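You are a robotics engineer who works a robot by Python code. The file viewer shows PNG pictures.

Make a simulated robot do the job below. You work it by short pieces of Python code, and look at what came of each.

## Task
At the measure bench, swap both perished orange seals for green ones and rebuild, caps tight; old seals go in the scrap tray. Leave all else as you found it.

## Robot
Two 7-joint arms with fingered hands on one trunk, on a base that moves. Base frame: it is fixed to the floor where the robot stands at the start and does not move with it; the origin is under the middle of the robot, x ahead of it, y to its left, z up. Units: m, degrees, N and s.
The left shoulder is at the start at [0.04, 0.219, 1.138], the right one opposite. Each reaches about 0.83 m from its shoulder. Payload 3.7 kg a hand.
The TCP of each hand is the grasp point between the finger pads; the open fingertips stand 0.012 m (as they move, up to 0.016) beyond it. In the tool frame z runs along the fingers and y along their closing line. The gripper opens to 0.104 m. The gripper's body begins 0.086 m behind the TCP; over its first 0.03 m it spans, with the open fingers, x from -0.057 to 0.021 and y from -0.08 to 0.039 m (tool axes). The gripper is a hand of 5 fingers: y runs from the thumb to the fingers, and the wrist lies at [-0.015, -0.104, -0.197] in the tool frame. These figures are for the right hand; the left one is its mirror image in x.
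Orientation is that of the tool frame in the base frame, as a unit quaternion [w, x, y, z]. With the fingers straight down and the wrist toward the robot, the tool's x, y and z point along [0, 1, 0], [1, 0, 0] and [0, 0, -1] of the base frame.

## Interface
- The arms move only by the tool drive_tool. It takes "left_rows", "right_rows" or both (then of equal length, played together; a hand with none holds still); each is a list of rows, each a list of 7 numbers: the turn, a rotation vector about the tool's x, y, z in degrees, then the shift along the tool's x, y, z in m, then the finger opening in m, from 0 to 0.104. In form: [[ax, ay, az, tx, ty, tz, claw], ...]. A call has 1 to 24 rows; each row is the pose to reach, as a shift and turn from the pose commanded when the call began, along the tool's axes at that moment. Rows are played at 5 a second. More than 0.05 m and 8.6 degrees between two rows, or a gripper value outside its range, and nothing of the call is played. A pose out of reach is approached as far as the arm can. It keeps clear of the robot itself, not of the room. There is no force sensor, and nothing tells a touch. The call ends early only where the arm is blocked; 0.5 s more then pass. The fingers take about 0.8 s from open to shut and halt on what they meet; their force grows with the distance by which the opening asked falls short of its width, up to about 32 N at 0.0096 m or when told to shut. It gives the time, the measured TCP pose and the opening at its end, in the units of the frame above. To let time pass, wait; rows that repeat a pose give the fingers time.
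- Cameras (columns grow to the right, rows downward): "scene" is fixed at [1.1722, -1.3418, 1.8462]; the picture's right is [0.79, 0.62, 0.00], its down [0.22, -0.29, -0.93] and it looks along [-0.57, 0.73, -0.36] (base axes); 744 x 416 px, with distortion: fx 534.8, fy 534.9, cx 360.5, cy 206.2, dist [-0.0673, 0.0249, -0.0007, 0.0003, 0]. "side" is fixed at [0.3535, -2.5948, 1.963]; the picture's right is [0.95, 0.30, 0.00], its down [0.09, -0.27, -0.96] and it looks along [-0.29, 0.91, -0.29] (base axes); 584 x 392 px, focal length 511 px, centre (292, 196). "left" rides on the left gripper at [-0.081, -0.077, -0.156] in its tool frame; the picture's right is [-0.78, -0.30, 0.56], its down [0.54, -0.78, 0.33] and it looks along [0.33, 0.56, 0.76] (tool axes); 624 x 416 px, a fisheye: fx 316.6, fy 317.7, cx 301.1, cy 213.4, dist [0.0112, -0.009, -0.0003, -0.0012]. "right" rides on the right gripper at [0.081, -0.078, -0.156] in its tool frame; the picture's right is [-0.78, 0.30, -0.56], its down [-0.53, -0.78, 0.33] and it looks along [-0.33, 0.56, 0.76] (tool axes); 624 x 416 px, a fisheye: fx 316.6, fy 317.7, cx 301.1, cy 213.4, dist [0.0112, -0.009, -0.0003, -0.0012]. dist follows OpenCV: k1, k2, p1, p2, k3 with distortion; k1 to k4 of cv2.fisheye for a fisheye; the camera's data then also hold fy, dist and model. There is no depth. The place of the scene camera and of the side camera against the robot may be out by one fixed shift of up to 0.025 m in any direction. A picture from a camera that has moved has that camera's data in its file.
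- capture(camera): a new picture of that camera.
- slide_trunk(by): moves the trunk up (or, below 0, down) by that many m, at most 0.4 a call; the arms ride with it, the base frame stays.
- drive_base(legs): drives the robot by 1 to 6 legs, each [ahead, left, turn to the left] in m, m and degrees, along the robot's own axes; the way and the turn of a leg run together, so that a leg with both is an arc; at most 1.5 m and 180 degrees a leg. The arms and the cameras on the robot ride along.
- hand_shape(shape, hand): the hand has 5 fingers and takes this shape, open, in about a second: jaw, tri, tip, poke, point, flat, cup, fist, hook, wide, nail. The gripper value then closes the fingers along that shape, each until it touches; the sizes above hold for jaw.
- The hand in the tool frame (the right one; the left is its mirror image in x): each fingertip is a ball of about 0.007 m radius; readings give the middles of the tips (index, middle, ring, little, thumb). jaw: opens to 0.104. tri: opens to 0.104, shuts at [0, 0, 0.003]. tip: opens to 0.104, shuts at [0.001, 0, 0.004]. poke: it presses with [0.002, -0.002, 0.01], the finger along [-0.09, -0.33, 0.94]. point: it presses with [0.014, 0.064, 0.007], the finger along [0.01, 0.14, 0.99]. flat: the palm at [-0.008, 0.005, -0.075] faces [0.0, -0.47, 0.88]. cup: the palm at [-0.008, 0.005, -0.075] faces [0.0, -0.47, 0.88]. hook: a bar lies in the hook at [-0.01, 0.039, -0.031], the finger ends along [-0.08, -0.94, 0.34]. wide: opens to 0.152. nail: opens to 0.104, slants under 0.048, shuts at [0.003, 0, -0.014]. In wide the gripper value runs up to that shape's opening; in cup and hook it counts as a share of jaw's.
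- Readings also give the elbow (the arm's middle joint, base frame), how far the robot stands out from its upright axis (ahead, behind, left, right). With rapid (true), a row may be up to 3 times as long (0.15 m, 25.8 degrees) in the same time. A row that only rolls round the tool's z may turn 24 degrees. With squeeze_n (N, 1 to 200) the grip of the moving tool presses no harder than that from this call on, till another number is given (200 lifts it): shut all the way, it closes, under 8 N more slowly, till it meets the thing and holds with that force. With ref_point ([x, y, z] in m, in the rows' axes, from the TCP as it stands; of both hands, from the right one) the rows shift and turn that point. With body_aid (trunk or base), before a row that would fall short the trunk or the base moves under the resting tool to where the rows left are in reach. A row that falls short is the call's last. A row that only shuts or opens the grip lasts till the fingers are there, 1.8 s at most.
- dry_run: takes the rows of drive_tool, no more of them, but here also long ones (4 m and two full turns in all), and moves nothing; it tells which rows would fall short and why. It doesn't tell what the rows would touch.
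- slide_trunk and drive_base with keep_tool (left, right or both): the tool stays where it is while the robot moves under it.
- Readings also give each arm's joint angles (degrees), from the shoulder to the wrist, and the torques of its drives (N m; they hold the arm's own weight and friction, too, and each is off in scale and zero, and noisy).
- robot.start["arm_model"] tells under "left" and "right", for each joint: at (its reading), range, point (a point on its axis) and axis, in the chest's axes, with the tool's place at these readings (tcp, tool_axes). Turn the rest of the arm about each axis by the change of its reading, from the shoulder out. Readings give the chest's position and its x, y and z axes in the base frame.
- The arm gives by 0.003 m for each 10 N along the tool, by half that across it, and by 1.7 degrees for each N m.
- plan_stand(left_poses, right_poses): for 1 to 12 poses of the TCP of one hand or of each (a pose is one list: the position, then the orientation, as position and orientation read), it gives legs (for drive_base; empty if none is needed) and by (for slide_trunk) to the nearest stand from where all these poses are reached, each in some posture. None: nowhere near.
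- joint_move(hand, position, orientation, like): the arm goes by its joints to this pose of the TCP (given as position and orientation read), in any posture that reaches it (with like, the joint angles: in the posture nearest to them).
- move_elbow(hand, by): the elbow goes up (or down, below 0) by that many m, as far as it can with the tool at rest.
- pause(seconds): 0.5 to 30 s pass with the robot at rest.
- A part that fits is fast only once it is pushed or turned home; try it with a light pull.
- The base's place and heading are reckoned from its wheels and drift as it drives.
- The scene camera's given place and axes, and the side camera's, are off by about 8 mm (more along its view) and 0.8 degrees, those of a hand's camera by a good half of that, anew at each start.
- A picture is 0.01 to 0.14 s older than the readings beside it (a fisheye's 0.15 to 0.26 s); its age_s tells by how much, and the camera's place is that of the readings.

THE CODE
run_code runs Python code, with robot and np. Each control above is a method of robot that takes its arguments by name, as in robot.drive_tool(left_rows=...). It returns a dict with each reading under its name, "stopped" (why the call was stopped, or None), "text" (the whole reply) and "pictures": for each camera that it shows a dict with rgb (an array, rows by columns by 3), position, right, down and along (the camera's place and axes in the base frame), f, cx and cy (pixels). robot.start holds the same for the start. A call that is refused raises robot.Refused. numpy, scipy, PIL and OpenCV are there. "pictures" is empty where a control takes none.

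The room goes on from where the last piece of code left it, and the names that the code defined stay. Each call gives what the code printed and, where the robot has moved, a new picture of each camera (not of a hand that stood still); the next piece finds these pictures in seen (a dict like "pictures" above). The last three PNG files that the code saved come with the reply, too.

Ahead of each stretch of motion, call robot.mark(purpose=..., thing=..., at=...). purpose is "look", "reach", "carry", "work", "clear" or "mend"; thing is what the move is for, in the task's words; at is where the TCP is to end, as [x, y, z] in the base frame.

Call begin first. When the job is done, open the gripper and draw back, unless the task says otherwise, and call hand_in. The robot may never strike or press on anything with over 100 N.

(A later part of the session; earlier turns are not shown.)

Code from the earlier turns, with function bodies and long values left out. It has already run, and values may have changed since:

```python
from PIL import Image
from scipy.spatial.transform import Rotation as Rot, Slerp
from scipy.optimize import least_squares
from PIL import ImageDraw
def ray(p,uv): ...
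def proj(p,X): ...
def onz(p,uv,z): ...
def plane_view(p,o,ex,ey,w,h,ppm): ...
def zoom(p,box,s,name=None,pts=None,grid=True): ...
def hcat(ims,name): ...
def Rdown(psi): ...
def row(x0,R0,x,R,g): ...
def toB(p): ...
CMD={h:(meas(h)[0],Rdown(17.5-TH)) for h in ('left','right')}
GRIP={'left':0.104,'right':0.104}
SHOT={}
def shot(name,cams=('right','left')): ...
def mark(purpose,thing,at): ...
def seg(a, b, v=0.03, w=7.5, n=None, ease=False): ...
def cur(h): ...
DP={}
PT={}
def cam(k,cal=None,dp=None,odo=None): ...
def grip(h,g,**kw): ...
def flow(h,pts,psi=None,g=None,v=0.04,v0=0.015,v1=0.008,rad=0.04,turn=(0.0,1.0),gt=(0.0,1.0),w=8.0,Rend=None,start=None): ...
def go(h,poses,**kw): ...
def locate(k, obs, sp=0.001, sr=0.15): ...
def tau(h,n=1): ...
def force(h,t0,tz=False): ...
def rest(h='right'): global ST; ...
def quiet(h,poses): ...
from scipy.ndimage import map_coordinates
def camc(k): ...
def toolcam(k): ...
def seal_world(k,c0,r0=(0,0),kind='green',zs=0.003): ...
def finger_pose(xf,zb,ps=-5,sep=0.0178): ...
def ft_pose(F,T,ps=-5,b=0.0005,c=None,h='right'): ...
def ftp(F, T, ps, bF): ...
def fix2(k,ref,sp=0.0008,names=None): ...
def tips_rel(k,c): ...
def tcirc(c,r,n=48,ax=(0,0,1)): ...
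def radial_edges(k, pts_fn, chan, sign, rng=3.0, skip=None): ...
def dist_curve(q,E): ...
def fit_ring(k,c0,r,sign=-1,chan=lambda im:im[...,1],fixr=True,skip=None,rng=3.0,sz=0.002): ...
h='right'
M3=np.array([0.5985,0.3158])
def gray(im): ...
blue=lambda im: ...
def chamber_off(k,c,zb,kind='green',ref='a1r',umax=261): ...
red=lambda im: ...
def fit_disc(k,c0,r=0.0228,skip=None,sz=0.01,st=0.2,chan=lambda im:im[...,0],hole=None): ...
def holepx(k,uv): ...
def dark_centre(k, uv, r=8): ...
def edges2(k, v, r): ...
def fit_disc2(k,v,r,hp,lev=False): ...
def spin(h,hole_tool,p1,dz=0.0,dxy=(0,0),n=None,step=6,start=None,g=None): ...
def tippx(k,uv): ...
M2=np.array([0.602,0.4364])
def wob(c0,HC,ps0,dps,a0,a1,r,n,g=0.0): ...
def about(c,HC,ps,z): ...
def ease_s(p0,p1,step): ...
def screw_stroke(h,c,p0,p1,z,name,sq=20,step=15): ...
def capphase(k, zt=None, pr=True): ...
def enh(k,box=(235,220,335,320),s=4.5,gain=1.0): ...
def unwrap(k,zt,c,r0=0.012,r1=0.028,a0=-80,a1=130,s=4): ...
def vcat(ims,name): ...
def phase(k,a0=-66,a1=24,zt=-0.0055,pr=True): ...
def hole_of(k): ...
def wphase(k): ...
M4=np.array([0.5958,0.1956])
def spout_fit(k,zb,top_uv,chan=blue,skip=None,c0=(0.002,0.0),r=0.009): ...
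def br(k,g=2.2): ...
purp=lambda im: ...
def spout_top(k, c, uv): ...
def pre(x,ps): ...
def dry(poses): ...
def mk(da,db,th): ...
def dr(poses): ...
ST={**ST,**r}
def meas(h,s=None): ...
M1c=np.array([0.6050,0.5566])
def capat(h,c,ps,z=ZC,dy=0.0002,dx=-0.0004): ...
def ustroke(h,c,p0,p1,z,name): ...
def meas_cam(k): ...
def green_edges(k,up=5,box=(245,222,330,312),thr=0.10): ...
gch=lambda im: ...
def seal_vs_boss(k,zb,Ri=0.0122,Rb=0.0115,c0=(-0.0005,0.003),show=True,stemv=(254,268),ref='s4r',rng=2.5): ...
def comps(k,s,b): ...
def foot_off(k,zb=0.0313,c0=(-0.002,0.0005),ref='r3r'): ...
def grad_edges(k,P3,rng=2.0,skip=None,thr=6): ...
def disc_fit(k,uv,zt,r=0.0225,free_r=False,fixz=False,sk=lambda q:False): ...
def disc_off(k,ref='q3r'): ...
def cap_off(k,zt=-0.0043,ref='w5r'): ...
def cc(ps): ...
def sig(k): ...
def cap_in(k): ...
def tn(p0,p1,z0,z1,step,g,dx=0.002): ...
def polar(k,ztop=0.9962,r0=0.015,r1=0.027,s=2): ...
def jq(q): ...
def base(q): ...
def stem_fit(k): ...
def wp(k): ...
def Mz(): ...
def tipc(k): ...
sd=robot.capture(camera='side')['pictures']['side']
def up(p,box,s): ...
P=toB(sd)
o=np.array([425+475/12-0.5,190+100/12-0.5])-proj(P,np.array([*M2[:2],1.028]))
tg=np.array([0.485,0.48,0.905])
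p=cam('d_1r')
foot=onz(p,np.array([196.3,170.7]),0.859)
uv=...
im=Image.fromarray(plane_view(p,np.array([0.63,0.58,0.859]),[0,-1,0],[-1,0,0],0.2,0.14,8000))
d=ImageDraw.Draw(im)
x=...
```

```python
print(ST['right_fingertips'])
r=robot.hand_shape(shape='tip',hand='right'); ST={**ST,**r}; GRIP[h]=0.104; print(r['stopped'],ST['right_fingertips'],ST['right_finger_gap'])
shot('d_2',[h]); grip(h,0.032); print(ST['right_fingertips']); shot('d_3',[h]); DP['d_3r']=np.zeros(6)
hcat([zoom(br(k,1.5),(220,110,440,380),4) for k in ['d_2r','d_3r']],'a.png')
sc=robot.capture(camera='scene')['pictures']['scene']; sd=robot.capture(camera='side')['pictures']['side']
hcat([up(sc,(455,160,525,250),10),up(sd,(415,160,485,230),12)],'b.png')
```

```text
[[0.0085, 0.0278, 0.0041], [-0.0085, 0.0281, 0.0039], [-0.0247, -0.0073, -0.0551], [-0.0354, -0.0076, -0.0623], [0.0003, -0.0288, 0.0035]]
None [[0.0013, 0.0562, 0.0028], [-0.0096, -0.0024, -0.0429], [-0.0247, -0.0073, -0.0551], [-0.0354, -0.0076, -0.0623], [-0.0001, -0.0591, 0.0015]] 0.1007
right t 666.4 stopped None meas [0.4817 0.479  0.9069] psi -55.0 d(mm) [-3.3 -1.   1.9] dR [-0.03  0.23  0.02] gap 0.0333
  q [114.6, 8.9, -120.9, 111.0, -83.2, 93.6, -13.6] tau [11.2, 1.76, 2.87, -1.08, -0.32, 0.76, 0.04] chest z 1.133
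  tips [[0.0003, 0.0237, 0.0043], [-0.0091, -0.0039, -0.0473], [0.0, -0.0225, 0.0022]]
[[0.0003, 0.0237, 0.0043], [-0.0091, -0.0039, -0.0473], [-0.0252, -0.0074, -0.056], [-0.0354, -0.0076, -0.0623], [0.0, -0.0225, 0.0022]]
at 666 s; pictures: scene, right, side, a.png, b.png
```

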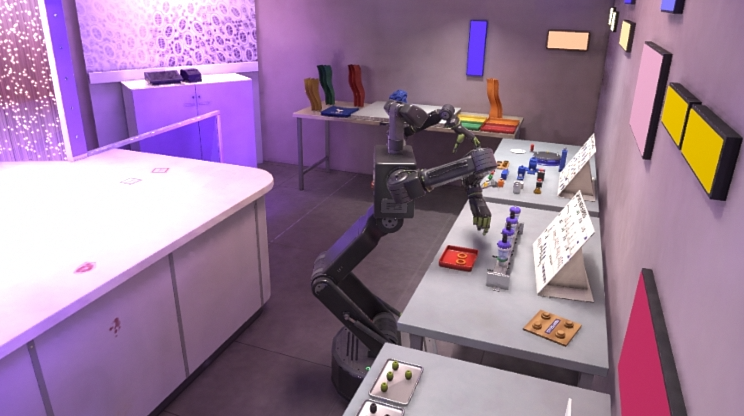

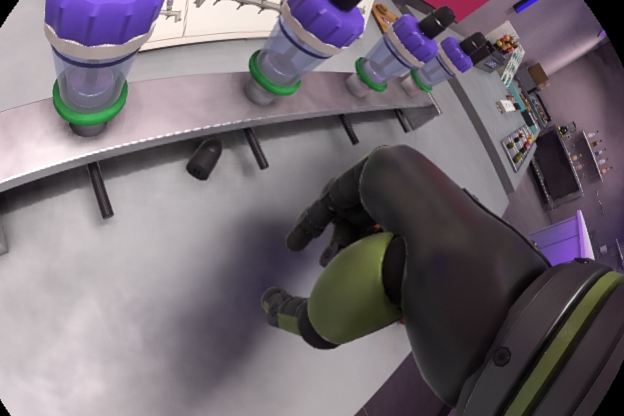

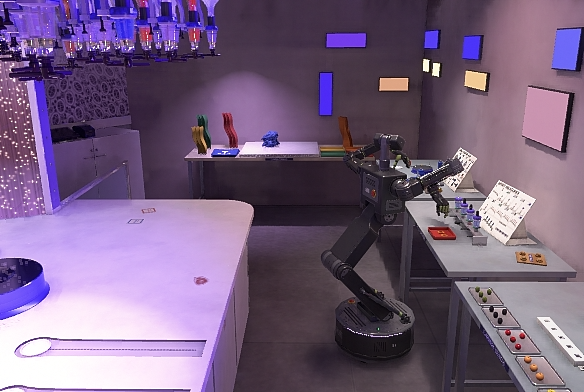

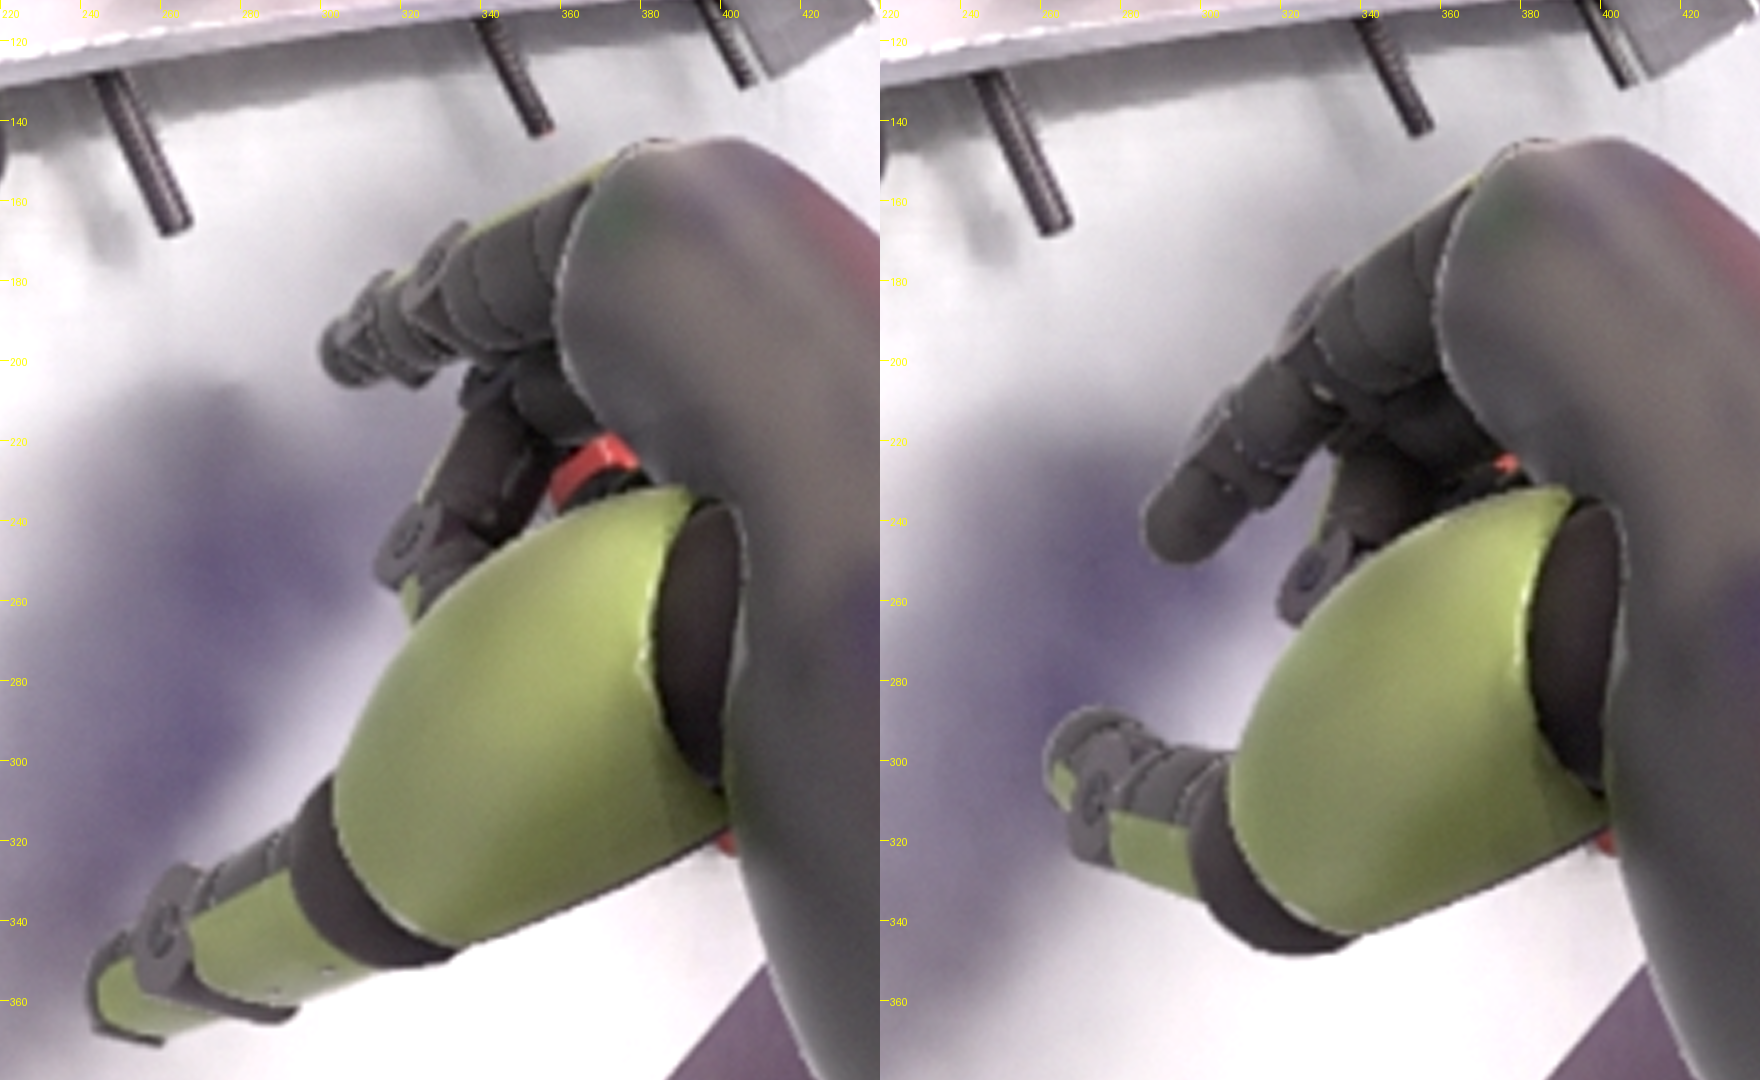

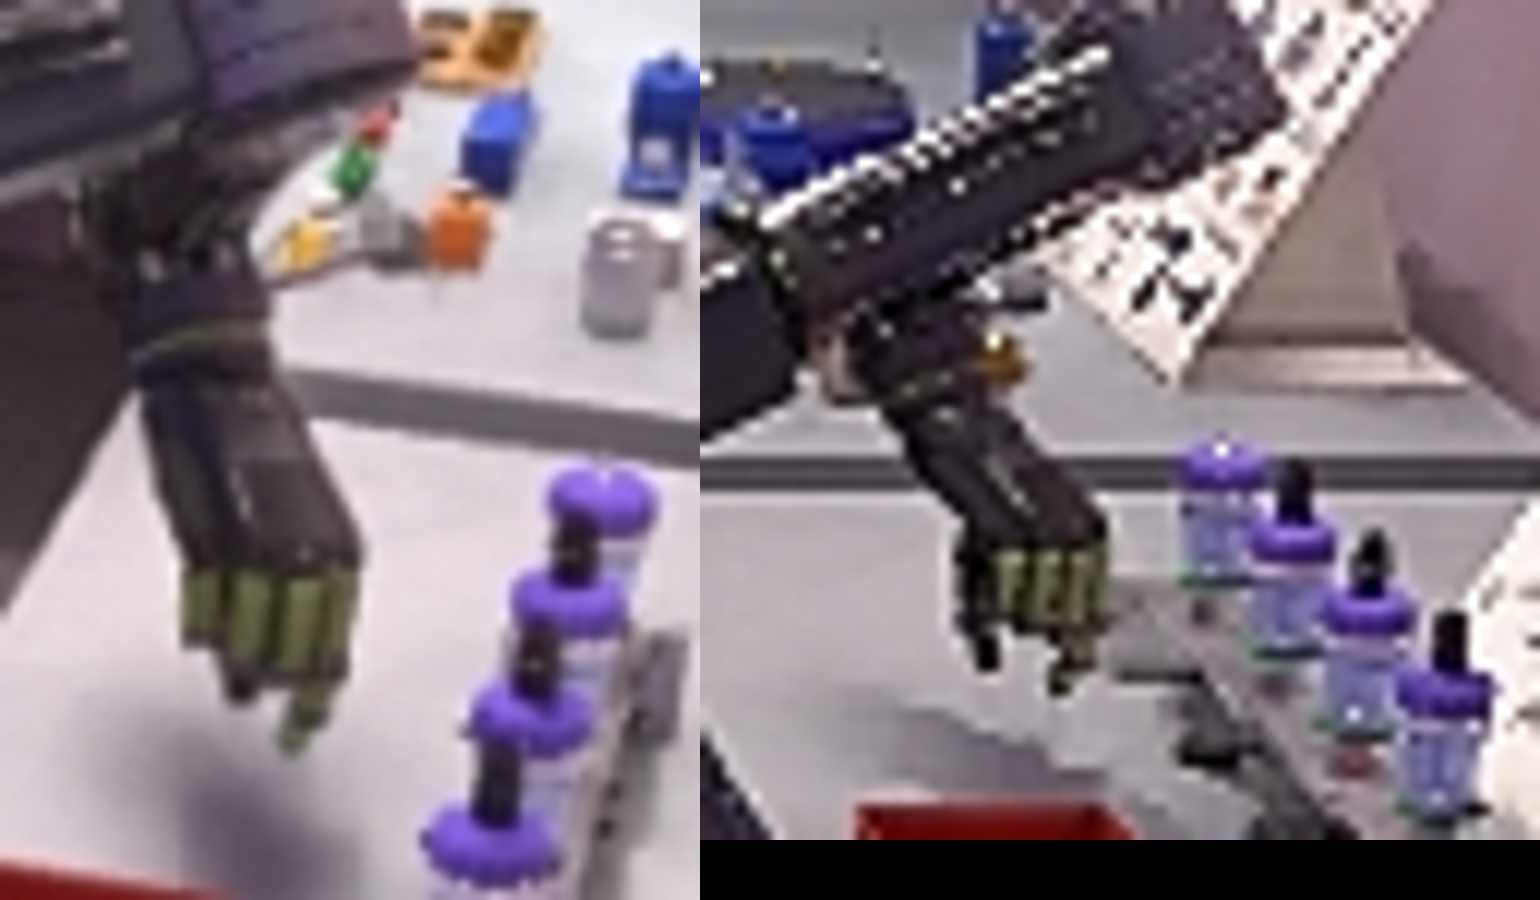

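```python
def onx(k,uv,xv):
    p=toolcam(k); d=ray(p,np.array(uv,float)); o=p['position']; return o+d*(xv-o[0])/d[0]
for nm,uv,xv in [('iDIP',(307,213),0.010),('iPIP',(326,188),0.015),('iMCP',(380,165),0.023),('mDIP',(327,255),-0.002),('tIP',(274,311),0.008),('tMCP',(305,328),0.011),('tMeta',(345,295),0.018)]: print(nm,(onx('d_3r',uv,xv)*1000).round(0))
# spout pose by its silhouette
from scipy.spatial import ConvexHull
PROF=[(0,0.009),(0.020,0.009),(0.026,0.0082),(0.0322,0.0052)]
def spout_pts(f,u,n=24):
    u=np.array(u,float)/np.linalg.norm(u); e1=np.cross(u,[0.3,0.2,1.] if abs(u[2])<0.9 else [1.,0,0]); e1/=np.linalg.norm(e1); e2=np.cross(u,e1); a=np.linspace(0,2*np.pi,n,endpoint=False)
    return np.concatenate([f+u*s+r*(np.cos(a)[:,None]*e1+np.sin(a)[:,None]*e2) for s,r in PROF])
def lying_fit(k,f0,az0,show=True,skip=None,zc=0.859,rng=3.5):
    p=cam(k); G=SHOT[k]['rgb'].astype(float).mean(2); v=np.r_[f0[:2],np.radians(az0)]
    def sil(v):
        P=proj(p,spout_pts(np.r_[v[:2],zc],[np.cos(v[2]),np.sin(v[2]),0],40)); return P[ConvexHull(P).vertices]
    for it in range(4):
        H=sil(v); H=np.r_[H,H[:1]]; sl=np.r_[0,np.cumsum(np.linalg.norm(np.diff(H,axis=0),axis=1))]; s=np.linspace(0,sl[-1],80,endpoint=False)
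        Q=np.c_[np.interp(s,sl,H[:,0]),np.interp(s,sl,H[:,1])]; E=[]; cen=Q.mean(0)
        for i in range(80):
            t=Q[(i+1)%80]-Q[i-1]; n=np.array([t[1],-t[0]]); n/=np.linalg.norm(n); n*=np.sign(n@(Q[i]-cen))
            r_=rng if it==0 else 1.8; u=np.arange(-r_,r_,0.05); P=Q[i]+u[:,None]*n
            d=np.gradient(map_coordinates(G,[P[:,1],P[:,0]],order=3))*20; j=np.argmax(d)
            if 1<j<len(u)-2 and d[j]>7 and not (skip and skip(P[j])): E.append(P[j])
        E=np.array(E)
        def f(v):
            H=sil(v); e=np.roll(H,-1,0)-H; n=np.c_[e[:,1],-e[:,0]]; n/=np.linalg.norm(n,axis=1)[:,None]; return np.max(E@n.T-(H*n).sum(1),1)/0.3
        r=least_squares(f,v,loss='soft_l1',x_scale=[0.001,0.001,0.03]); v=r.x
    print(k,'foot',v[:2],'az %.1f'%np.degrees(v[2]),'n',len(E),'res %.2f'%(0.3*np.median(abs(r.fun))))
    c=sil(v).mean(0).round().astype(int); im=zoom(br_w(k),(c[0]-45,c[1]-45,c[0]+45,c[1]+45),9,pts=spout_pts(np.r_[v[:2],zc],[np.cos(v[2]),np.sin(v[2]),0])); d=ImageDraw.Draw(im)
    for e in E: d.ellipse([(e[0]-c[0]+45)*9-2,(e[1]-c[1]+45)*9-2,(e[0]-c[0]+45)*9+2,(e[1]-c[1]+45)*9+2],fill='red')
    return np.r_[v[:2],zc],np.degrees(v[2]),im
def br_w(k,g=1.4):
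    p=dict(cam(k)); p['rgb']=(np.clip(p['rgb']/255.*g,0,1)**0.8*255).astype(np.uint8); return p
FT,AZ,im=lying_fit('d_3r',np.array([0.5716,0.482]),-52); im.save('a.png')
print(onz(cam('d_3r'),np.array([264.,166.5]),0.8743),PT['lever2'])
```

```text
iDIP [ 10.  27. -16.]
iPIP [ 15.  31. -39.]
iMCP [ 23.  10. -90.]
mDIP [ -2.   2. -31.]
tIP [  8. -33. -15.]
tMCP [ 11. -45. -53.]
tMeta [ 18. -38. -81.]
d_3r foot [0.5711 0.4824] az -55.4 n 78 res 0.43
[0.5541 0.4361 0.8743] [0.5541 0.4379 0.8743]
at 666 s; pictures: a.png
```

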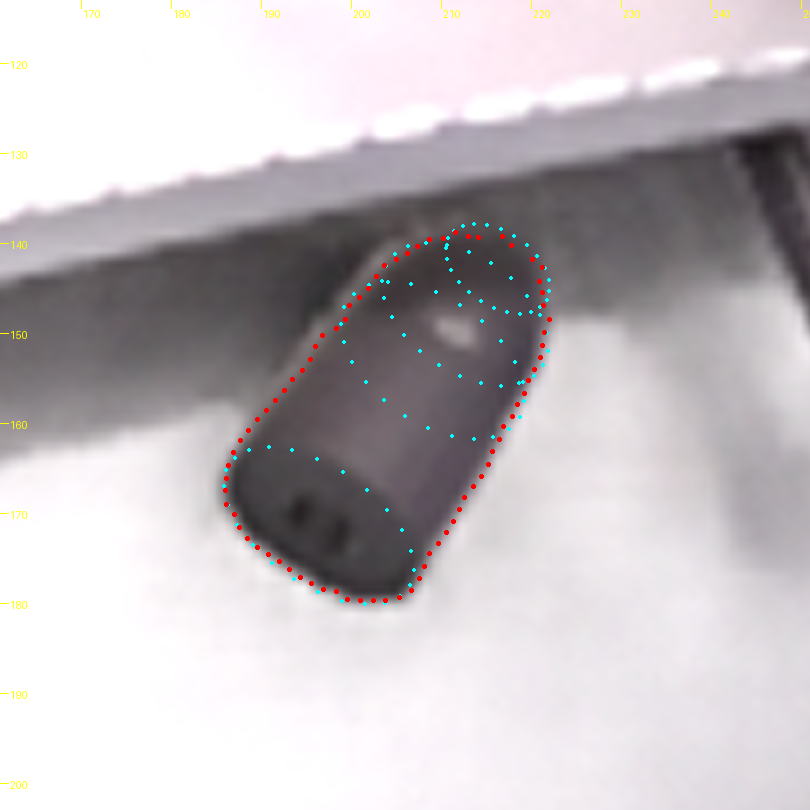

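```python
def chain(pts,n=4):
    out=[]
    for (a,ra),(b,rb) in zip(pts[:-1],pts[1:]):
        for t in np.linspace(0,1,n,endpoint=False): out.append(np.r_[np.array(a)*(1-t)+np.array(b)*t,ra*(1-t)+rb*t])
    return out+[np.r_[pts[-1][0],pts[-1][1]]]
def hand_model(g):
    y=g/2+0.007; d=y-0.0235
    S=chain([((0.0003,y,0.0043),.007),((0.003,0.028+0.7*d,-0.016),.008),((0.008,0.032+0.4*d,-0.039),.0095),((0.011,0.018,-0.085),.013)])
    S+=chain([((0,-y,0.0025),.007),((0,-0.034-0.8*d,-0.015),.009),((0.001,-0.043-0.4*d,-0.05),.012),((0.002,-0.036,-0.085),.018),((-0.005,-0.04,-0.125),.022)])
    for x,dz in [(-0.009,0),(-0.027,-0.006),(-0.044,-0.014)]:
        S+=chain([((x*0.85,-0.004,-0.047+dz),.007),((x*0.92,0.003,-0.031+dz),.0085),((x,0.028,-0.038+dz),.0095),((x-0.001,0.018,-0.085+dz*0.5),.013)],3)
    for x in (-0.04,-0.018,0.003): S+=chain([((x,0.012,-0.09),.018),((x*0.8,-0.03,-0.125),.022)],3)
    S+=chain([((-0.015,-0.05,-0.135),.035),((-0.015,-0.104,-0.197),.05)],3)
    S+=chain([((0.02,-0.075,-0.16),.02),((0.081,-0.083,-0.165),.025)],3)
    return np.array(S)
def clear(x,R,g,full=False):
    S=hand_model(g); P=x+S[:,:3]@R.T; r=S[:,3]; D={}
    D['bench']=P[:,2]-0.850-r
    e=P[:,0]-(0.603+0.0265*(P[:,1]-0.49)); q=np.c_[abs(e)-0.0225,abs(P[:,2]-0.901)-0.005]
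    D['rail']=np.linalg.norm(np.maximum(q,0),axis=1)+np.minimum(q.max(1),0)-r
    for nm,b in [('lever1',0.5577),('lever2',0.4379),('lever3',0.3179)]:
        a0=0.5541+0.0265*(b-0.4379); q=P-np.c_[np.clip(P[:,0],a0+0.004,0.64),0*P[:,0]+b,0*P[:,0]+0.8743]; D[nm]=np.linalg.norm(q,axis=1)-0.0045-r
    for nm,c,top in [('M1',M1c,1.01),('M2',M2,1.028),('M3',M3,1.028)]:
        rad=np.linalg.norm(P[:,:2]-np.array(c[:2]),axis=1); d=[]
        for R_,z0,z1 in [(0.023,0.924,0.997),(0.012,0.87,0.924),(0.009,0.997,top)]:
            q=np.c_[rad-R_,abs(P[:,2]-(z0+z1)/2)-(z1-z0)/2]; d.append(np.linalg.norm(np.maximum(q,0),axis=1)+np.minimum(q.max(1),0)-r)
        D[nm]=np.min(d,0)
    D['bench_body']=D['bench'][(S[:,2]<-0.008)]
    m={k:v.min() for k,v in D.items()}
    if full: return {k:round(v*1000,1) for k,v in m.items() if v<0.05}
    return min(v for k,v in m.items() if k!='bench')
def Rt(ps,phi,gam=0):
    # phi>0: the little finger's side goes down
    return Rdown(ps)@Rot.from_euler('y',phi,degrees=True).as_matrix()@Rot.from_euler('x',gam,degrees=True).as_matrix()
print(Rt(-90,30))
FT=np.array([0.5711,0.4838,0.859]); U=np.array([np.cos(np.radians(-53)),np.sin(np.radians(-53)),0])
for s in (0.007,0.010):
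  for ps in (-90,-105,-115,-125,-135,-143):
    row_=[]
    for phi in (15,25,30,35,40,45):
        R=Rt(ps,phi); x=FT+U*s+[0,0,0.001]-R@np.array([0,0,0.0033]); row_.append('%5.1f'%(1000*clear(x,R,0.030)))
    print(s,ps,' '.join(row_), clear(FT+U*s+[0,0,0.001]-Rt(ps,35)@np.array([0,0,0.0033]),Rt(ps,35),0.03,True))
```

```text
[[ 0.866  0.     0.5  ]
 [ 0.    -1.     0.   ]
 [ 0.5    0.    -0.866]]
0.007 -90  -2.2   1.6   1.4   1.2   1.1   0.9 {'bench': np.float64(2.4), 'rail': np.float64(10.1), 'lever1': np.float64(30.0), 'lever2': np.float64(1.2), 'M1': np.float64(35.1), 'M2': np.float64(15.4), 'bench_body': np.float64(12.9)}
0.007 -105  -5.7   0.4   3.4   4.3   4.6   4.8 {'bench': np.float64(2.4), 'rail': np.float64(6.4), 'lever1': np.float64(25.4), 'lever2': np.float64(4.3), 'M1': np.float64(20.3), 'M2': np.float64(20.7), 'bench_body': np.float64(12.9)}
0.007 -115 -12.4  -5.8  -2.9   0.0   3.0   5.9 {'bench': np.float64(2.4), 'rail': np.float64(0.0), 'lever1': np.float64(24.0), 'lever2': np.float64(7.4), 'M1': np.float64(12.4), 'M2': np.float64(24.2), 'bench_body': np.float64(12.9)}
0.007 -125 -20.8 -13.3 -10.4  -7.6  -4.9  -1.7 {'bench': np.float64(2.4), 'rail': np.float64(-7.6), 'lever1': np.float64(23.8), 'lever2': np.float64(10.8), 'M1': np.float64(3.5), 'M2': np.float64(27.8), 'bench_body': np.float64(12.9)}
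0.007 -135 -27.3 -15.9 -14.2 -13.8 -12.0  -9.5 {'bench': np.float64(2.4), 'rail': np.float64(-13.8), 'lever1': np.float64(24.7), 'lever2': np.float64(14.6), 'M1': np.float64(-1.8), 'M2': np.float64(31.4), 'bench_body': np.float64(12.9)}
0.007 -143 -37.7 -26.8 -15.2 -13.8 -16.5 -14.4 {'bench': np.float64(2.4), 'rail': np.float64(-13.8), 'lever1': np.float64(25.5), 'lever2': np.float64(17.7), 'M1': np.float64(-9.3), 'M2': np.float64(34.3), 'bench_body': np.float64(12.9)}
0.01 -90  -4.1  -0.7  -0.9  -1.1  -1.3  -1.4 {'bench': np.float64(2.4), 'rail': np.float64(8.4), 'lever1': np.float64(32.1), 'lever2': np.float64(-1.1), 'M1': np.float64(33.9), 'M2': np.float64(12.7), 'bench_body': np.float64(12.9)}
0.01 -105  -7.4  -1.4   1.7   2.0   2.2   2.4 {'bench': np.float64(2.4), 'rail': np.float64(4.7), 'lever1': np.float64(27.4), 'lever2': np.float64(2.0), 'M1': np.float64(18.8), 'M2': np.float64(18.1), 'bench_body': np.float64(12.9)}
0.01 -115 -14.0  -7.5  -4.3  -1.4   1.6   4.5 {'bench': np.float64(2.4), 'rail': np.float64(-1.4), 'lever1': np.float64(26.0), 'lever2': np.float64(4.9), 'M1': np.float64(11.5), 'M2': np.float64(21.6), 'bench_body': np.float64(12.9)}
0.01 -125 -22.5 -15.2 -12.3  -9.5  -6.7  -3.4 {'bench': np.float64(2.4), 'rail': np.float64(-9.5), 'lever1': np.float64(25.8), 'lever2': np.float64(8.2), 'M1': np.float64(1.9), 'M2': np.float64(25.2), 'bench_body': np.float64(12.9)}
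0.01 -135 -28.7 -18.7 -14.2 -13.8 -13.9 -11.3 {'bench': np.float64(2.4), 'rail': np.float64(-13.8), 'lever1': np.float64(26.5), 'lever2': np.float64(12.1), 'M1': np.float64(-4.4), 'M2': np.float64(28.8), 'bench_body': np.float64(12.9)}
0.01 -143 -40.3 -29.8 -18.2 -13.8 -16.5 -14.7 {'bench': np.float64(2.4), 'rail': np.float64(-13.8), 'lever1': np.float64(26.0), 'lever2': np.float64(15.1), 'M1': np.float64(-11.2), 'M2': np.float64(31.6), 'bench_body': np.float64(12.9)}
at 666 s; pictures: none, as the robot has not moved
```

```python
Nn=np.array([-U[1],U[0],0])
def pinch_pose(ps,phi,gam,st,marg=0.003,zt=0.0085):
    R=Rt(ps,phi,gam); yh=R[:,1]; cm=abs(yh@Nn)
    half=(0.016+marg)/cm                       # half spread of the tip centres
    th=FT+U*st+Nn*0.016                        # thumb centre at its contact
    c=th+yh*0.016/cm; g=2*half-0.014
    zlow=min((c+yh*half)[2],(c-yh*half)[2]); c=c+[0,0,max(0.850+zt-zlow,0.859-c[2])]
    return c-R@np.array([0,0,0.0033]),R,g,c
res=[]
for ps in range(-130,-99,5):
  for phi in (35,40,45,50,55):
    for gam in (-15,-10,-5,0,5,10):
      for st in (0.003,):
        x,R,g,c=pinch_pose(ps,phi,gam,st); yh=R[:,1].copy(); az=np.degrees(np.arctan2(yh[1],yh[0]))
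        res.append((clear(x,R,g),ps,phi,gam,az,g,c[2],x))
res.sort(key=lambda r:-r[0])
for lim in (30,25,20,15):
    print('mismatch <=',lim)
    for r in [r for r in res if abs(r[4]+143)<=lim][:4]:
        x,R,g,c=pinch_pose(*r[1:4],0.003); print('  %.1f'%(r[0]*1000),r[1:4],'az %.0f g %.3f zc %.4f'%r[4:7],x,{k:float(v) for k,v in clear(x,R,g,True).items()})
```

```text
mismatch <= 30
  4.7 (-105, 45, -15) az -116 g 0.029 zc 0.8625 [0.5759 0.4762 0.8647] {'bench': 2.0, 'rail': 4.7, 'lever1': 12.3, 'lever2': 6.8, 'M1': 18.9, 'M2': 18.9, 'bench_body': 8.0}
  4.7 (-110, 45, -5) az -114 g 0.030 zc 0.8598 [0.5763 0.4753 0.8622] {'bench': 2.1, 'rail': 5.0, 'lever1': 18.5, 'lever2': 4.7, 'M1': 20.8, 'M2': 18.8, 'bench_body': 6.9}
  4.2 (-115, 45, 0) az -115 g 0.029 zc 0.8590 [0.5759 0.4756 0.8613] {'bench': 1.5, 'rail': 4.2, 'lever1': 20.7, 'lever2': 5.1, 'M1': 22.8, 'M2': 20.6, 'bench_body': 6.0}
  3.3 (-110, 45, -10) az -117 g 0.029 zc 0.8611 [0.5756 0.4765 0.8634] {'bench': 2.1, 'rail': 3.3, 'lever1': 14.5, 'lever2': 7.7, 'M1': 16.9, 'M2': 20.4, 'bench_body': 8.0}
mismatch <= 25
  2.9 (-110, 50, -15) az -122 g 0.027 zc 0.8619 [0.5747 0.478  0.864 ] {'bench': 2.0, 'rail': 4.8, 'lever1': 8.1, 'lever2': 10.7, 'M1': 18.8, 'M2': 23.0, 'bench_body': 2.9}
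  2.2 (-115, 45, -5) az -119 g 0.028 zc 0.8598 [0.5753 0.4768 0.8621] {'bench': 2.1, 'rail': 2.2, 'lever1': 16.7, 'lever2': 8.3, 'M1': 17.2, 'M2': 22.1, 'bench_body': 6.9}
  2.2 (-115, 50, -10) az -123 g 0.027 zc 0.8608 [0.5745 0.4782 0.8629] {'bench': 2.0, 'rail': 3.8, 'lever1': 10.1, 'lever2': 11.7, 'M1': 19.0, 'M2': 24.2, 'bench_body': 2.2}
  1.4 (-120, 45, 0) az -120 g 0.027 zc 0.8590 [0.575  0.4771 0.8613] {'bench': 1.5, 'rail': 1.4, 'lever1': 19.0, 'lever2': 9.0, 'M1': 19.2, 'M2': 23.8, 'bench_body': 6.0}
mismatch <= 20
  1.2 (-120, 50, -5) az -124 g 0.026 zc 0.8596 [0.5742 0.4785 0.8617] {'bench': 1.2, 'rail': 3.0, 'lever1': 12.0, 'lever2': 12.5, 'M1': 19.4, 'M2': 25.5, 'bench_body': 1.2}
  1.1 (-115, 50, -15) az -127 g 0.026 zc 0.8618 [0.5739 0.4794 0.8639] {'bench': 2.0, 'rail': 1.1, 'lever1': 6.8, 'lever2': 13.6, 'M1': 14.2, 'M2': 26.2, 'bench_body': 2.8}
  0.5 (-125, 50, 0) az -125 g 0.026 zc 0.8590 [0.574  0.4787 0.8611] {'bench': 0.5, 'rail': 2.0, 'lever1': 14.1, 'lever2': 13.4, 'M1': 20.0, 'M2': 26.8, 'bench_body': 0.5}
  0.3 (-130, 50, 5) az -126 g 0.026 zc 0.8596 [0.5737 0.4789 0.8617] {'bench': 0.3, 'rail': 0.8, 'lever1': 16.8, 'lever2': 13.9, 'M1': 19.9, 'M2': 27.6, 'bench_body': 0.3}
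mismatch <= 15
  -0.7 (-125, 50, -5) az -129 g 0.025 zc 0.8596 [0.5734 0.4799 0.8617] {'bench': 1.2, 'rail': -0.7, 'lever1': 10.7, 'lever2': 15.6, 'M1': 15.0, 'M2': 28.5, 'bench_body': 1.2}
  -1.1 (-130, 50, 0) az -130 g 0.025 zc 0.8590 [0.5732 0.4801 0.8611] {'bench': 0.5, 'rail': -1.1, 'lever1': 12.8, 'lever2': 16.5, 'M1': 15.8, 'M2': 29.7, 'bench_body': 0.5}
  -2.2 (-120, 50, -15) az -132 g 0.025 zc 0.8618 [0.5732 0.4808 0.8638] {'bench': 2.0, 'rail': -2.2, 'lever1': 5.8, 'lever2': 16.0, 'M1': 9.7, 'M2': 29.3, 'bench_body': 2.7}
  -3.1 (-120, 55, -15) az -132 g 0.025 zc 0.8614 [0.5729 0.4811 0.8632] {'bench': -3.1, 'rail': 1.5, 'lever1': 2.1, 'lever2': 16.6, 'M1': 11.0, 'M2': 29.8, 'bench_body': -3.1}
at 666 s; pictures: none, as the robot has not moved
```

```python
xg,Rg,gg,cg=pinch_pose(-111,44,-6,0.003); print(xg,gg,{k:float(v) for k,v in clear(xg,Rg,gg,True).items()}); print(Rg)
for d in (0.01,0.02,0.03,0.04,0.05): print(d,{k:float(v) for k,v in clear(xg-Rg[:,2]*d,Rg,gg,True).items()})
pre=xg-Rg[:,2]*0.035
p=flow(h,[[0.50,0.485,0.915],pre-Rg[:,2]*0.02,pre],Rend=Rg,g=gg,rad=0.02,v=0.03,turn=(0,0.8))
print(len(p),[round(1000*clear(*q),0) for q in p])
x0,R0=CMD[h]; pp=p+[(xg,Rg,gg)]
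print(robot.dry_run(right_rows=[row(x0,R0,*q) for q in pp][-24:])['text'])
```

```text
[0.576  0.4758 0.8625] 0.029089730006302182 {'bench': 2.1, 'rail': 3.4, 'lever1': 17.8, 'lever2': 5.9, 'M1': 18.0, 'M2': 19.7, 'bench_body': 8.3}
[[ 0.6716 -0.4242  0.6075]
 [-0.2578 -0.9024 -0.3452]
 [ 0.6947  0.0752 -0.7154]]
0.01 {'bench': 9.2, 'rail': 5.6, 'lever1': 20.5, 'lever2': 9.1, 'M1': 23.1, 'M2': 25.2, 'bench_body': 15.4}
0.02 {'bench': 16.4, 'rail': 7.8, 'lever1': 23.2, 'lever2': 12.3, 'M1': 24.0, 'M2': 32.2, 'bench_body': 22.6}
0.03 {'bench': 23.5, 'rail': 10.0, 'lever1': 25.9, 'lever2': 17.8, 'M1': 26.6, 'M2': 39.2, 'bench_body': 29.7}
0.04 {'bench': 30.7, 'rail': 13.4, 'lever1': 28.8, 'lever2': 25.2, 'M1': 29.5, 'M2': 46.2, 'bench_body': 36.9}
0.05 {'bench': 37.8, 'rail': 17.8, 'lever1': 32.0, 'lever2': 33.6, 'M1': 32.3, 'M2': 49.1, 'bench_body': 44.0}
11 [np.float64(55.0), np.float64(53.0), np.float64(52.0), np.float64(50.0), np.float64(48.0), np.float64(46.0), np.float64(43.0), np.float64(35.0), np.float64(26.0), np.float64(16.0), np.float64(12.0)]
every row is in reach
right fingertips at the last pose, as now bent (base frame): [[0.404, 0.601, 0.862], [0.366, 0.636, 0.89], [0.349, 0.641, 0.885], [0.337, 0.643, 0.882], [0.409, 0.647, 0.859]]
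at 666 s; pictures: scene, side
```

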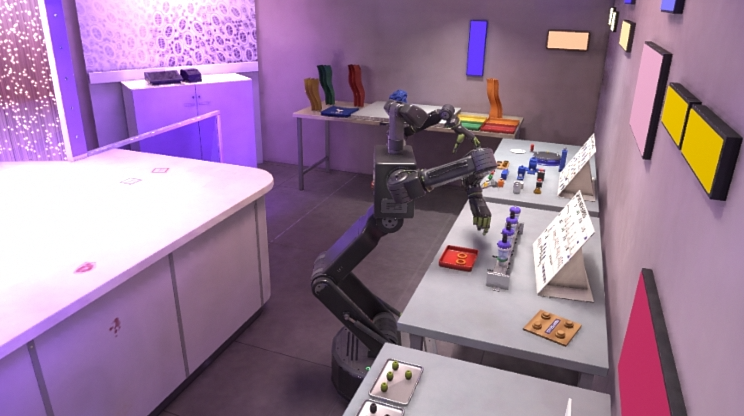

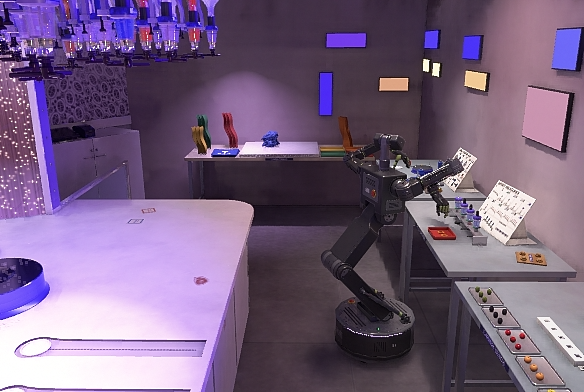

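```python
mark('mend','dropped spout of measure 1',xg)
go(h,p); rest(); shot('d_4',[h]); DP['d_4r']=np.zeros(6); t0=tau(h); print(ST['right_elbow'])
P=cam('d_4r'); 
pts=np.r_[spout_pts(FT,U,16),[PT['lever2'],PT['lever1']]]
zoom(br_w('d_4r',1.5),(190,170,370,350),6,'a.png',pts=pts)
```

```text
right t 669.1 stopped None meas [0.5531 0.4858 0.8874] psi -115.5 d(mm) [-1.6 -2.1 -0.1] dR [-0.15  0.22 -0.31] gap 0.0305
  q [97.3, -7.1, -125.2, 75.8, -82.6, 114.8, 43.6] tau [12.62, 0.84, 2.48, -1.09, -0.13, 1.11, -0.05] chest z 1.1343
right t 669.6 stopped None meas [0.5527 0.4858 0.8876] psi -115.3 d(mm) [-2.  -2.   0.1] dR [-0.22  0.26 -0.1 ] gap 0.0308
  q [97.3, -7.0, -125.2, 75.9, -82.6, 114.8, 43.6] tau [13.18, 1.82, 2.51, -0.94, -0.28, 1.02, -0.02] chest z 1.1343
[0.3211, 0.5234, 1.1647]
at 670 s; pictures: scene, right, side, a.png
```

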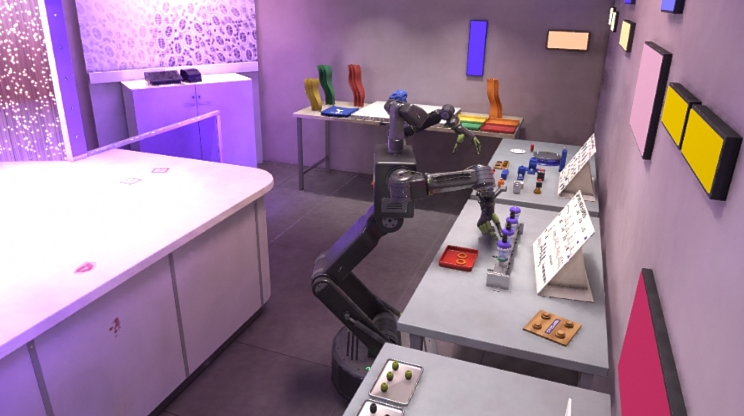

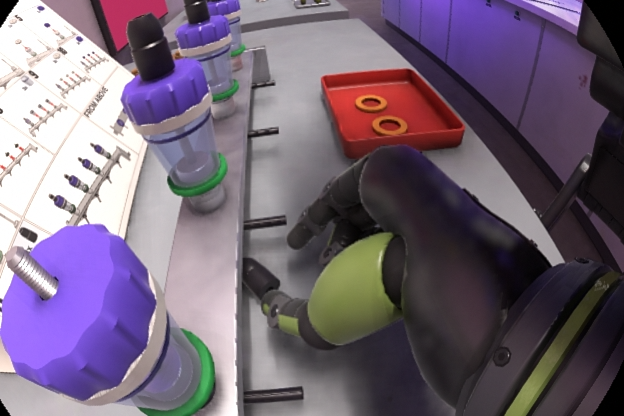

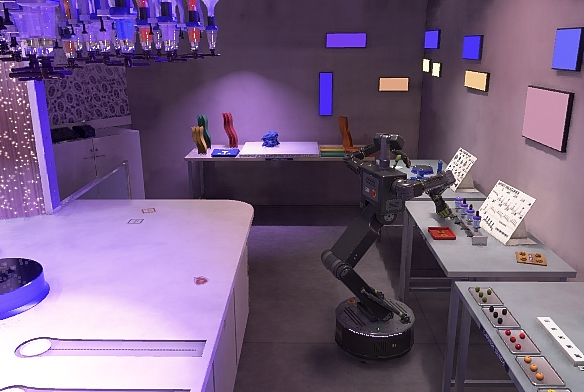

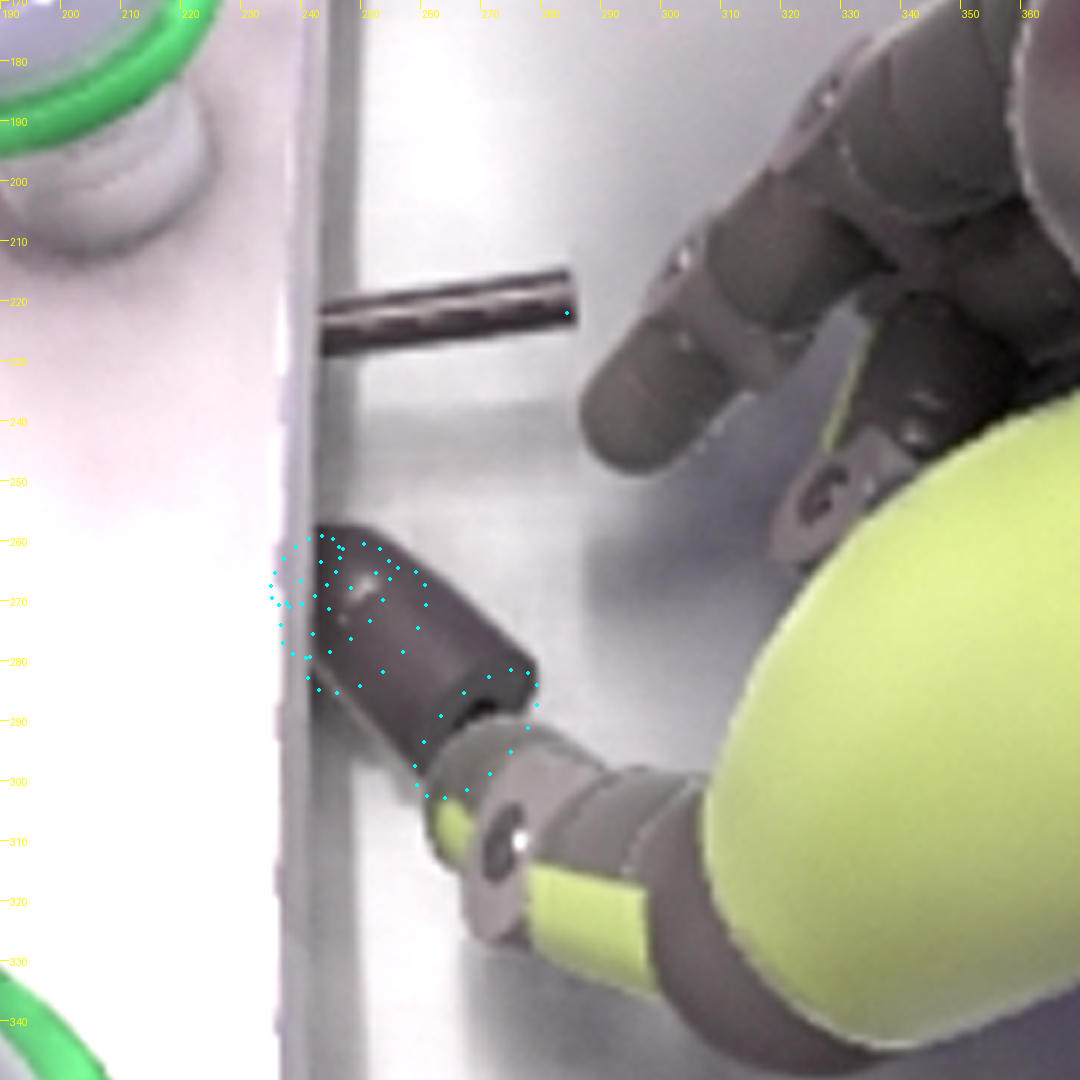

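```python
def loc_lev(k,obs):
    DP[k]=np.zeros(6); x_,R_=locate(k,{n:np.array(u,float) for n,u in obs.items()},sp=0.002); print(k,'true',x_,'true-cmd',((x_-SHOT[k]['cmd'][0])*1000).round(1)); return x_,R_
P=cam('d_4r')
hcat([zoom(br_w('d_4r',1.3),(int(q[0])-15,int(q[1])-15,int(q[0])+15,int(q[1])+15),14,pts=[PT[n]]) for n in ['lever1','lever2','lever3','tip2'] for q in [proj(P,PT[n])]],'b.png')
x,R,g=cur(h); tgt=xg-Rg[:,2]*0.012+[0.0008,0.0003,0.0005]
go(h,seg(cur(h),(tgt,Rg,g),n=5,ease=True)); rest(); shot('d_5',[h]); DP['d_5r']=np.zeros(6); print(force(h,t0))
zoom(br_w('d_5r',1.5),(190,170,370,350),6,'a.png',pts=np.r_[spout_pts(FT,U,16),[PT['lever2'],PT['lever1']]])
```

```text
right t 671.1 stopped None meas [0.5666 0.4783 0.8733] psi -115.3 d(mm) [-2.9 -2.   1.7] dR [-0.22  0.26 -0.1 ] gap 0.0308
  q [95.3, -5.3, -124.9, 74.4, -86.2, 114.8, 41.7] tau [12.68, 0.53, 2.38, -1.19, -0.41, 0.96, -0.05] chest z 1.1286
right t 671.6 stopped None meas [0.5664 0.4783 0.8731] psi -115.3 d(mm) [-3.1 -1.9  1.5] dR [-0.22  0.26 -0.1 ] gap 0.0308
  q [95.3, -5.3, -124.9, 74.4, -86.1, 114.8, 41.7] tau [13.07, 0.94, 2.61, -1.03, -0.32, 1.01, -0.03] chest z 1.1287
[ 0.29 -0.73 -0.28]
at 672 s; pictures: scene, right, side, b.png, a.png
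```

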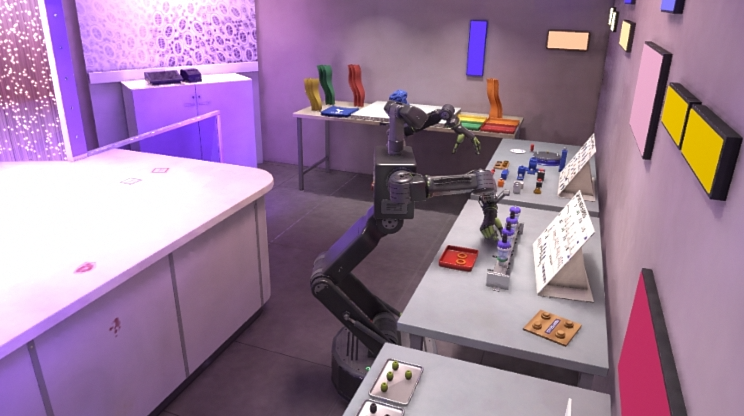

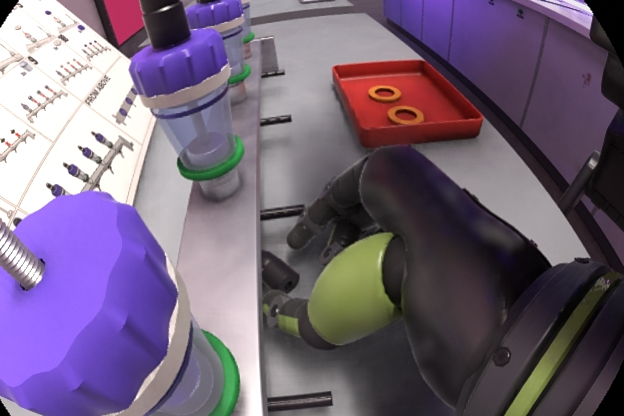

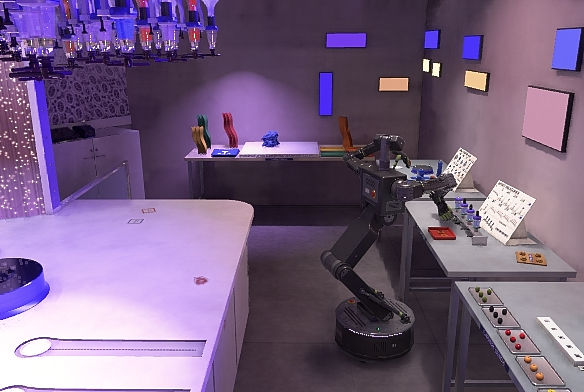

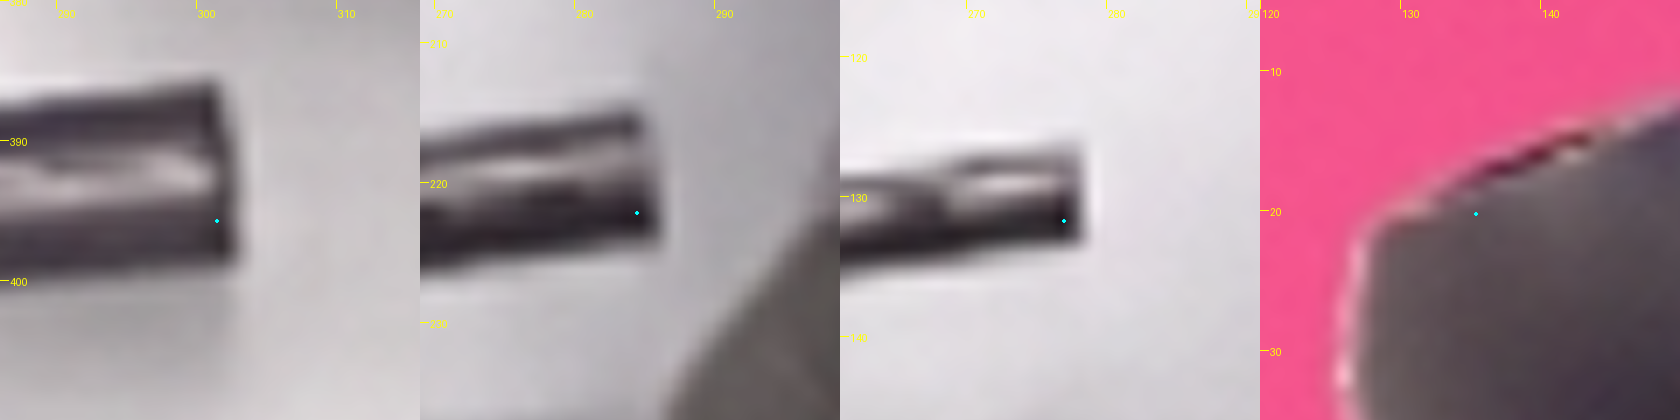

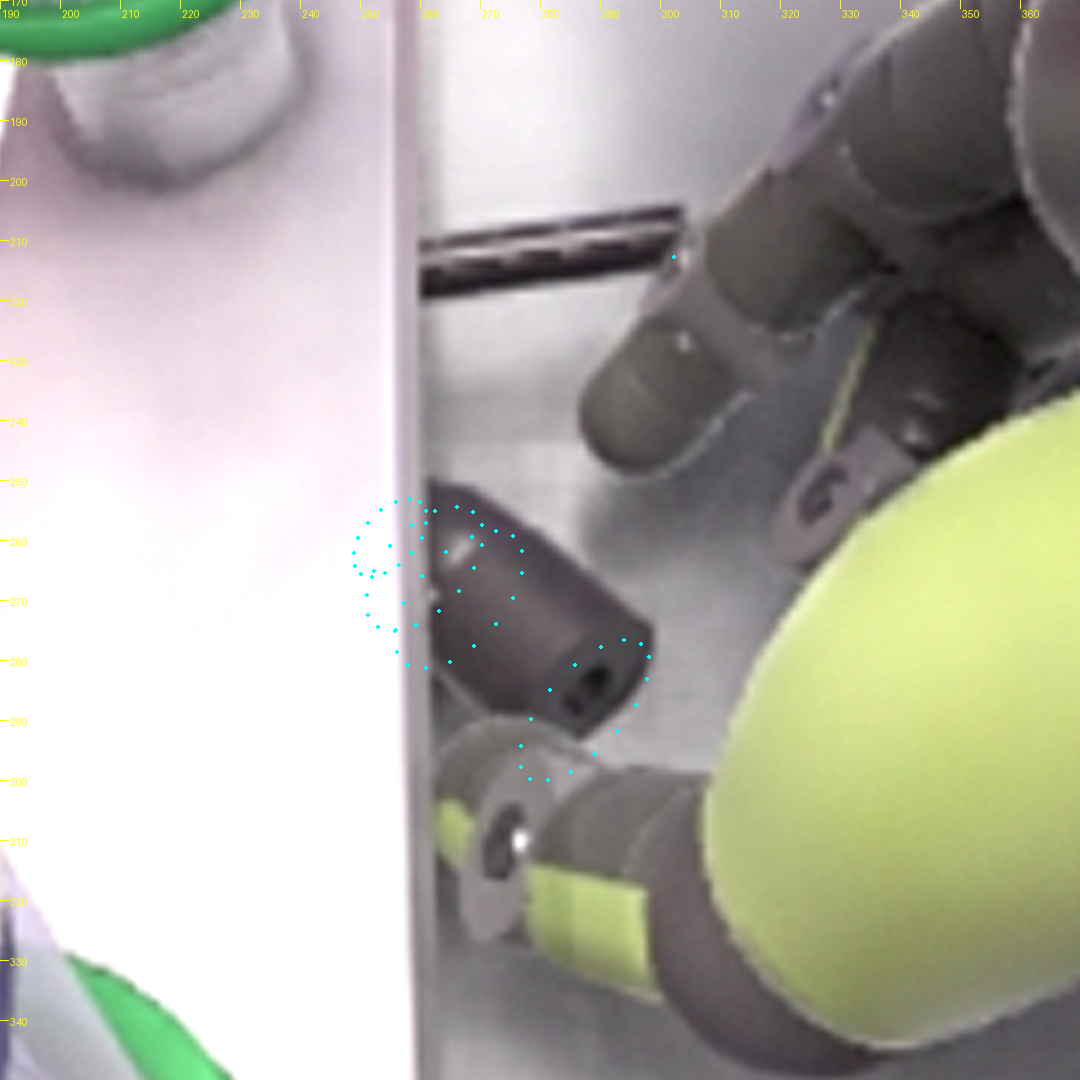

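```python
def lev_px(k):
    out={}; G=SHOT[k]['rgb'].astype(float).mean(2); P=cam(k)
    for n in ['lever1','lever2','lever3']:
        q=proj(P,PT[n]); u0,v0=int(q[0]),int(q[1])
        if not (12<v0<403): continue
        # centre line a little left of the end, then the end along it
        vs=[]
        for u in (u0-9,u0-4):
            col=G[v0-13:v0+9,u]; thr=(np.percentile(col,90)+col.min())/2; i=np.nonzero(col<thr)[0]; vs.append(v0-13+(i[0]+i[-1])/2)
        sl=(vs[1]-vs[0])/5; sl=np.clip(sl,-0.13,-0.06); t=np.arange(-4,5,0.1); vv=np.mean(vs)+sl*(t+6.5)
        pr=np.mean([map_coordinates(G,[vv+o,u0+t],order=3) for o in (-2,0,2)],0); j=np.argmax(np.gradient(pr)); out[n]=(u0+t[j],vv[j])
    return out
for k in ['d_4r','d_5r']:
    o=lev_px(k); print(o); loc_lev(k,o)
P3,P5=cam('d_3r'),cam('d_5r'); print(onz(P5,np.array([287.5,285.]),0.859))
FT2,AZ2,im=lying_fit('d_5r',np.array([0.5711,0.4838]),-53,skip=lambda q:q[0]<265 or q[1]>286); im.save('a.png')
xt,Rt_=P5['tool']; print({k:float(v) for k,v in clear(xt,Rt_,0.0308,True).items()})
```

```text
{'lever1': (np.float64(303.0), np.float64(392.4)), 'lever2': (np.float64(286.3), np.float64(219.972)), 'lever3': (np.float64(278.4), np.float64(130.343))}
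d_4r true [0.554  0.4875 0.8873] true-cmd [-0.7 -0.4 -0.2]
{'lever1': (np.float64(331.7), np.float64(398.33)), 'lever2': (np.float64(303.4), np.float64(209.46)), 'lever3': (np.float64(290.7), np.float64(118.684))}
d_5r true [0.5678 0.4793 0.8713] true-cmd [-1.7 -0.9 -0.2]
[0.5721 0.4833 0.859 ]
d_5r foot [0.5715 0.4832] az -52.7 n 33 res 0.15
{'bench': 10.7, 'rail': 6.6, 'lever1': 21.0, 'lever2': 8.4, 'M1': 23.9, 'M2': 27.1, 'bench_body': 17.3}
at 672 s; pictures: a.png
```

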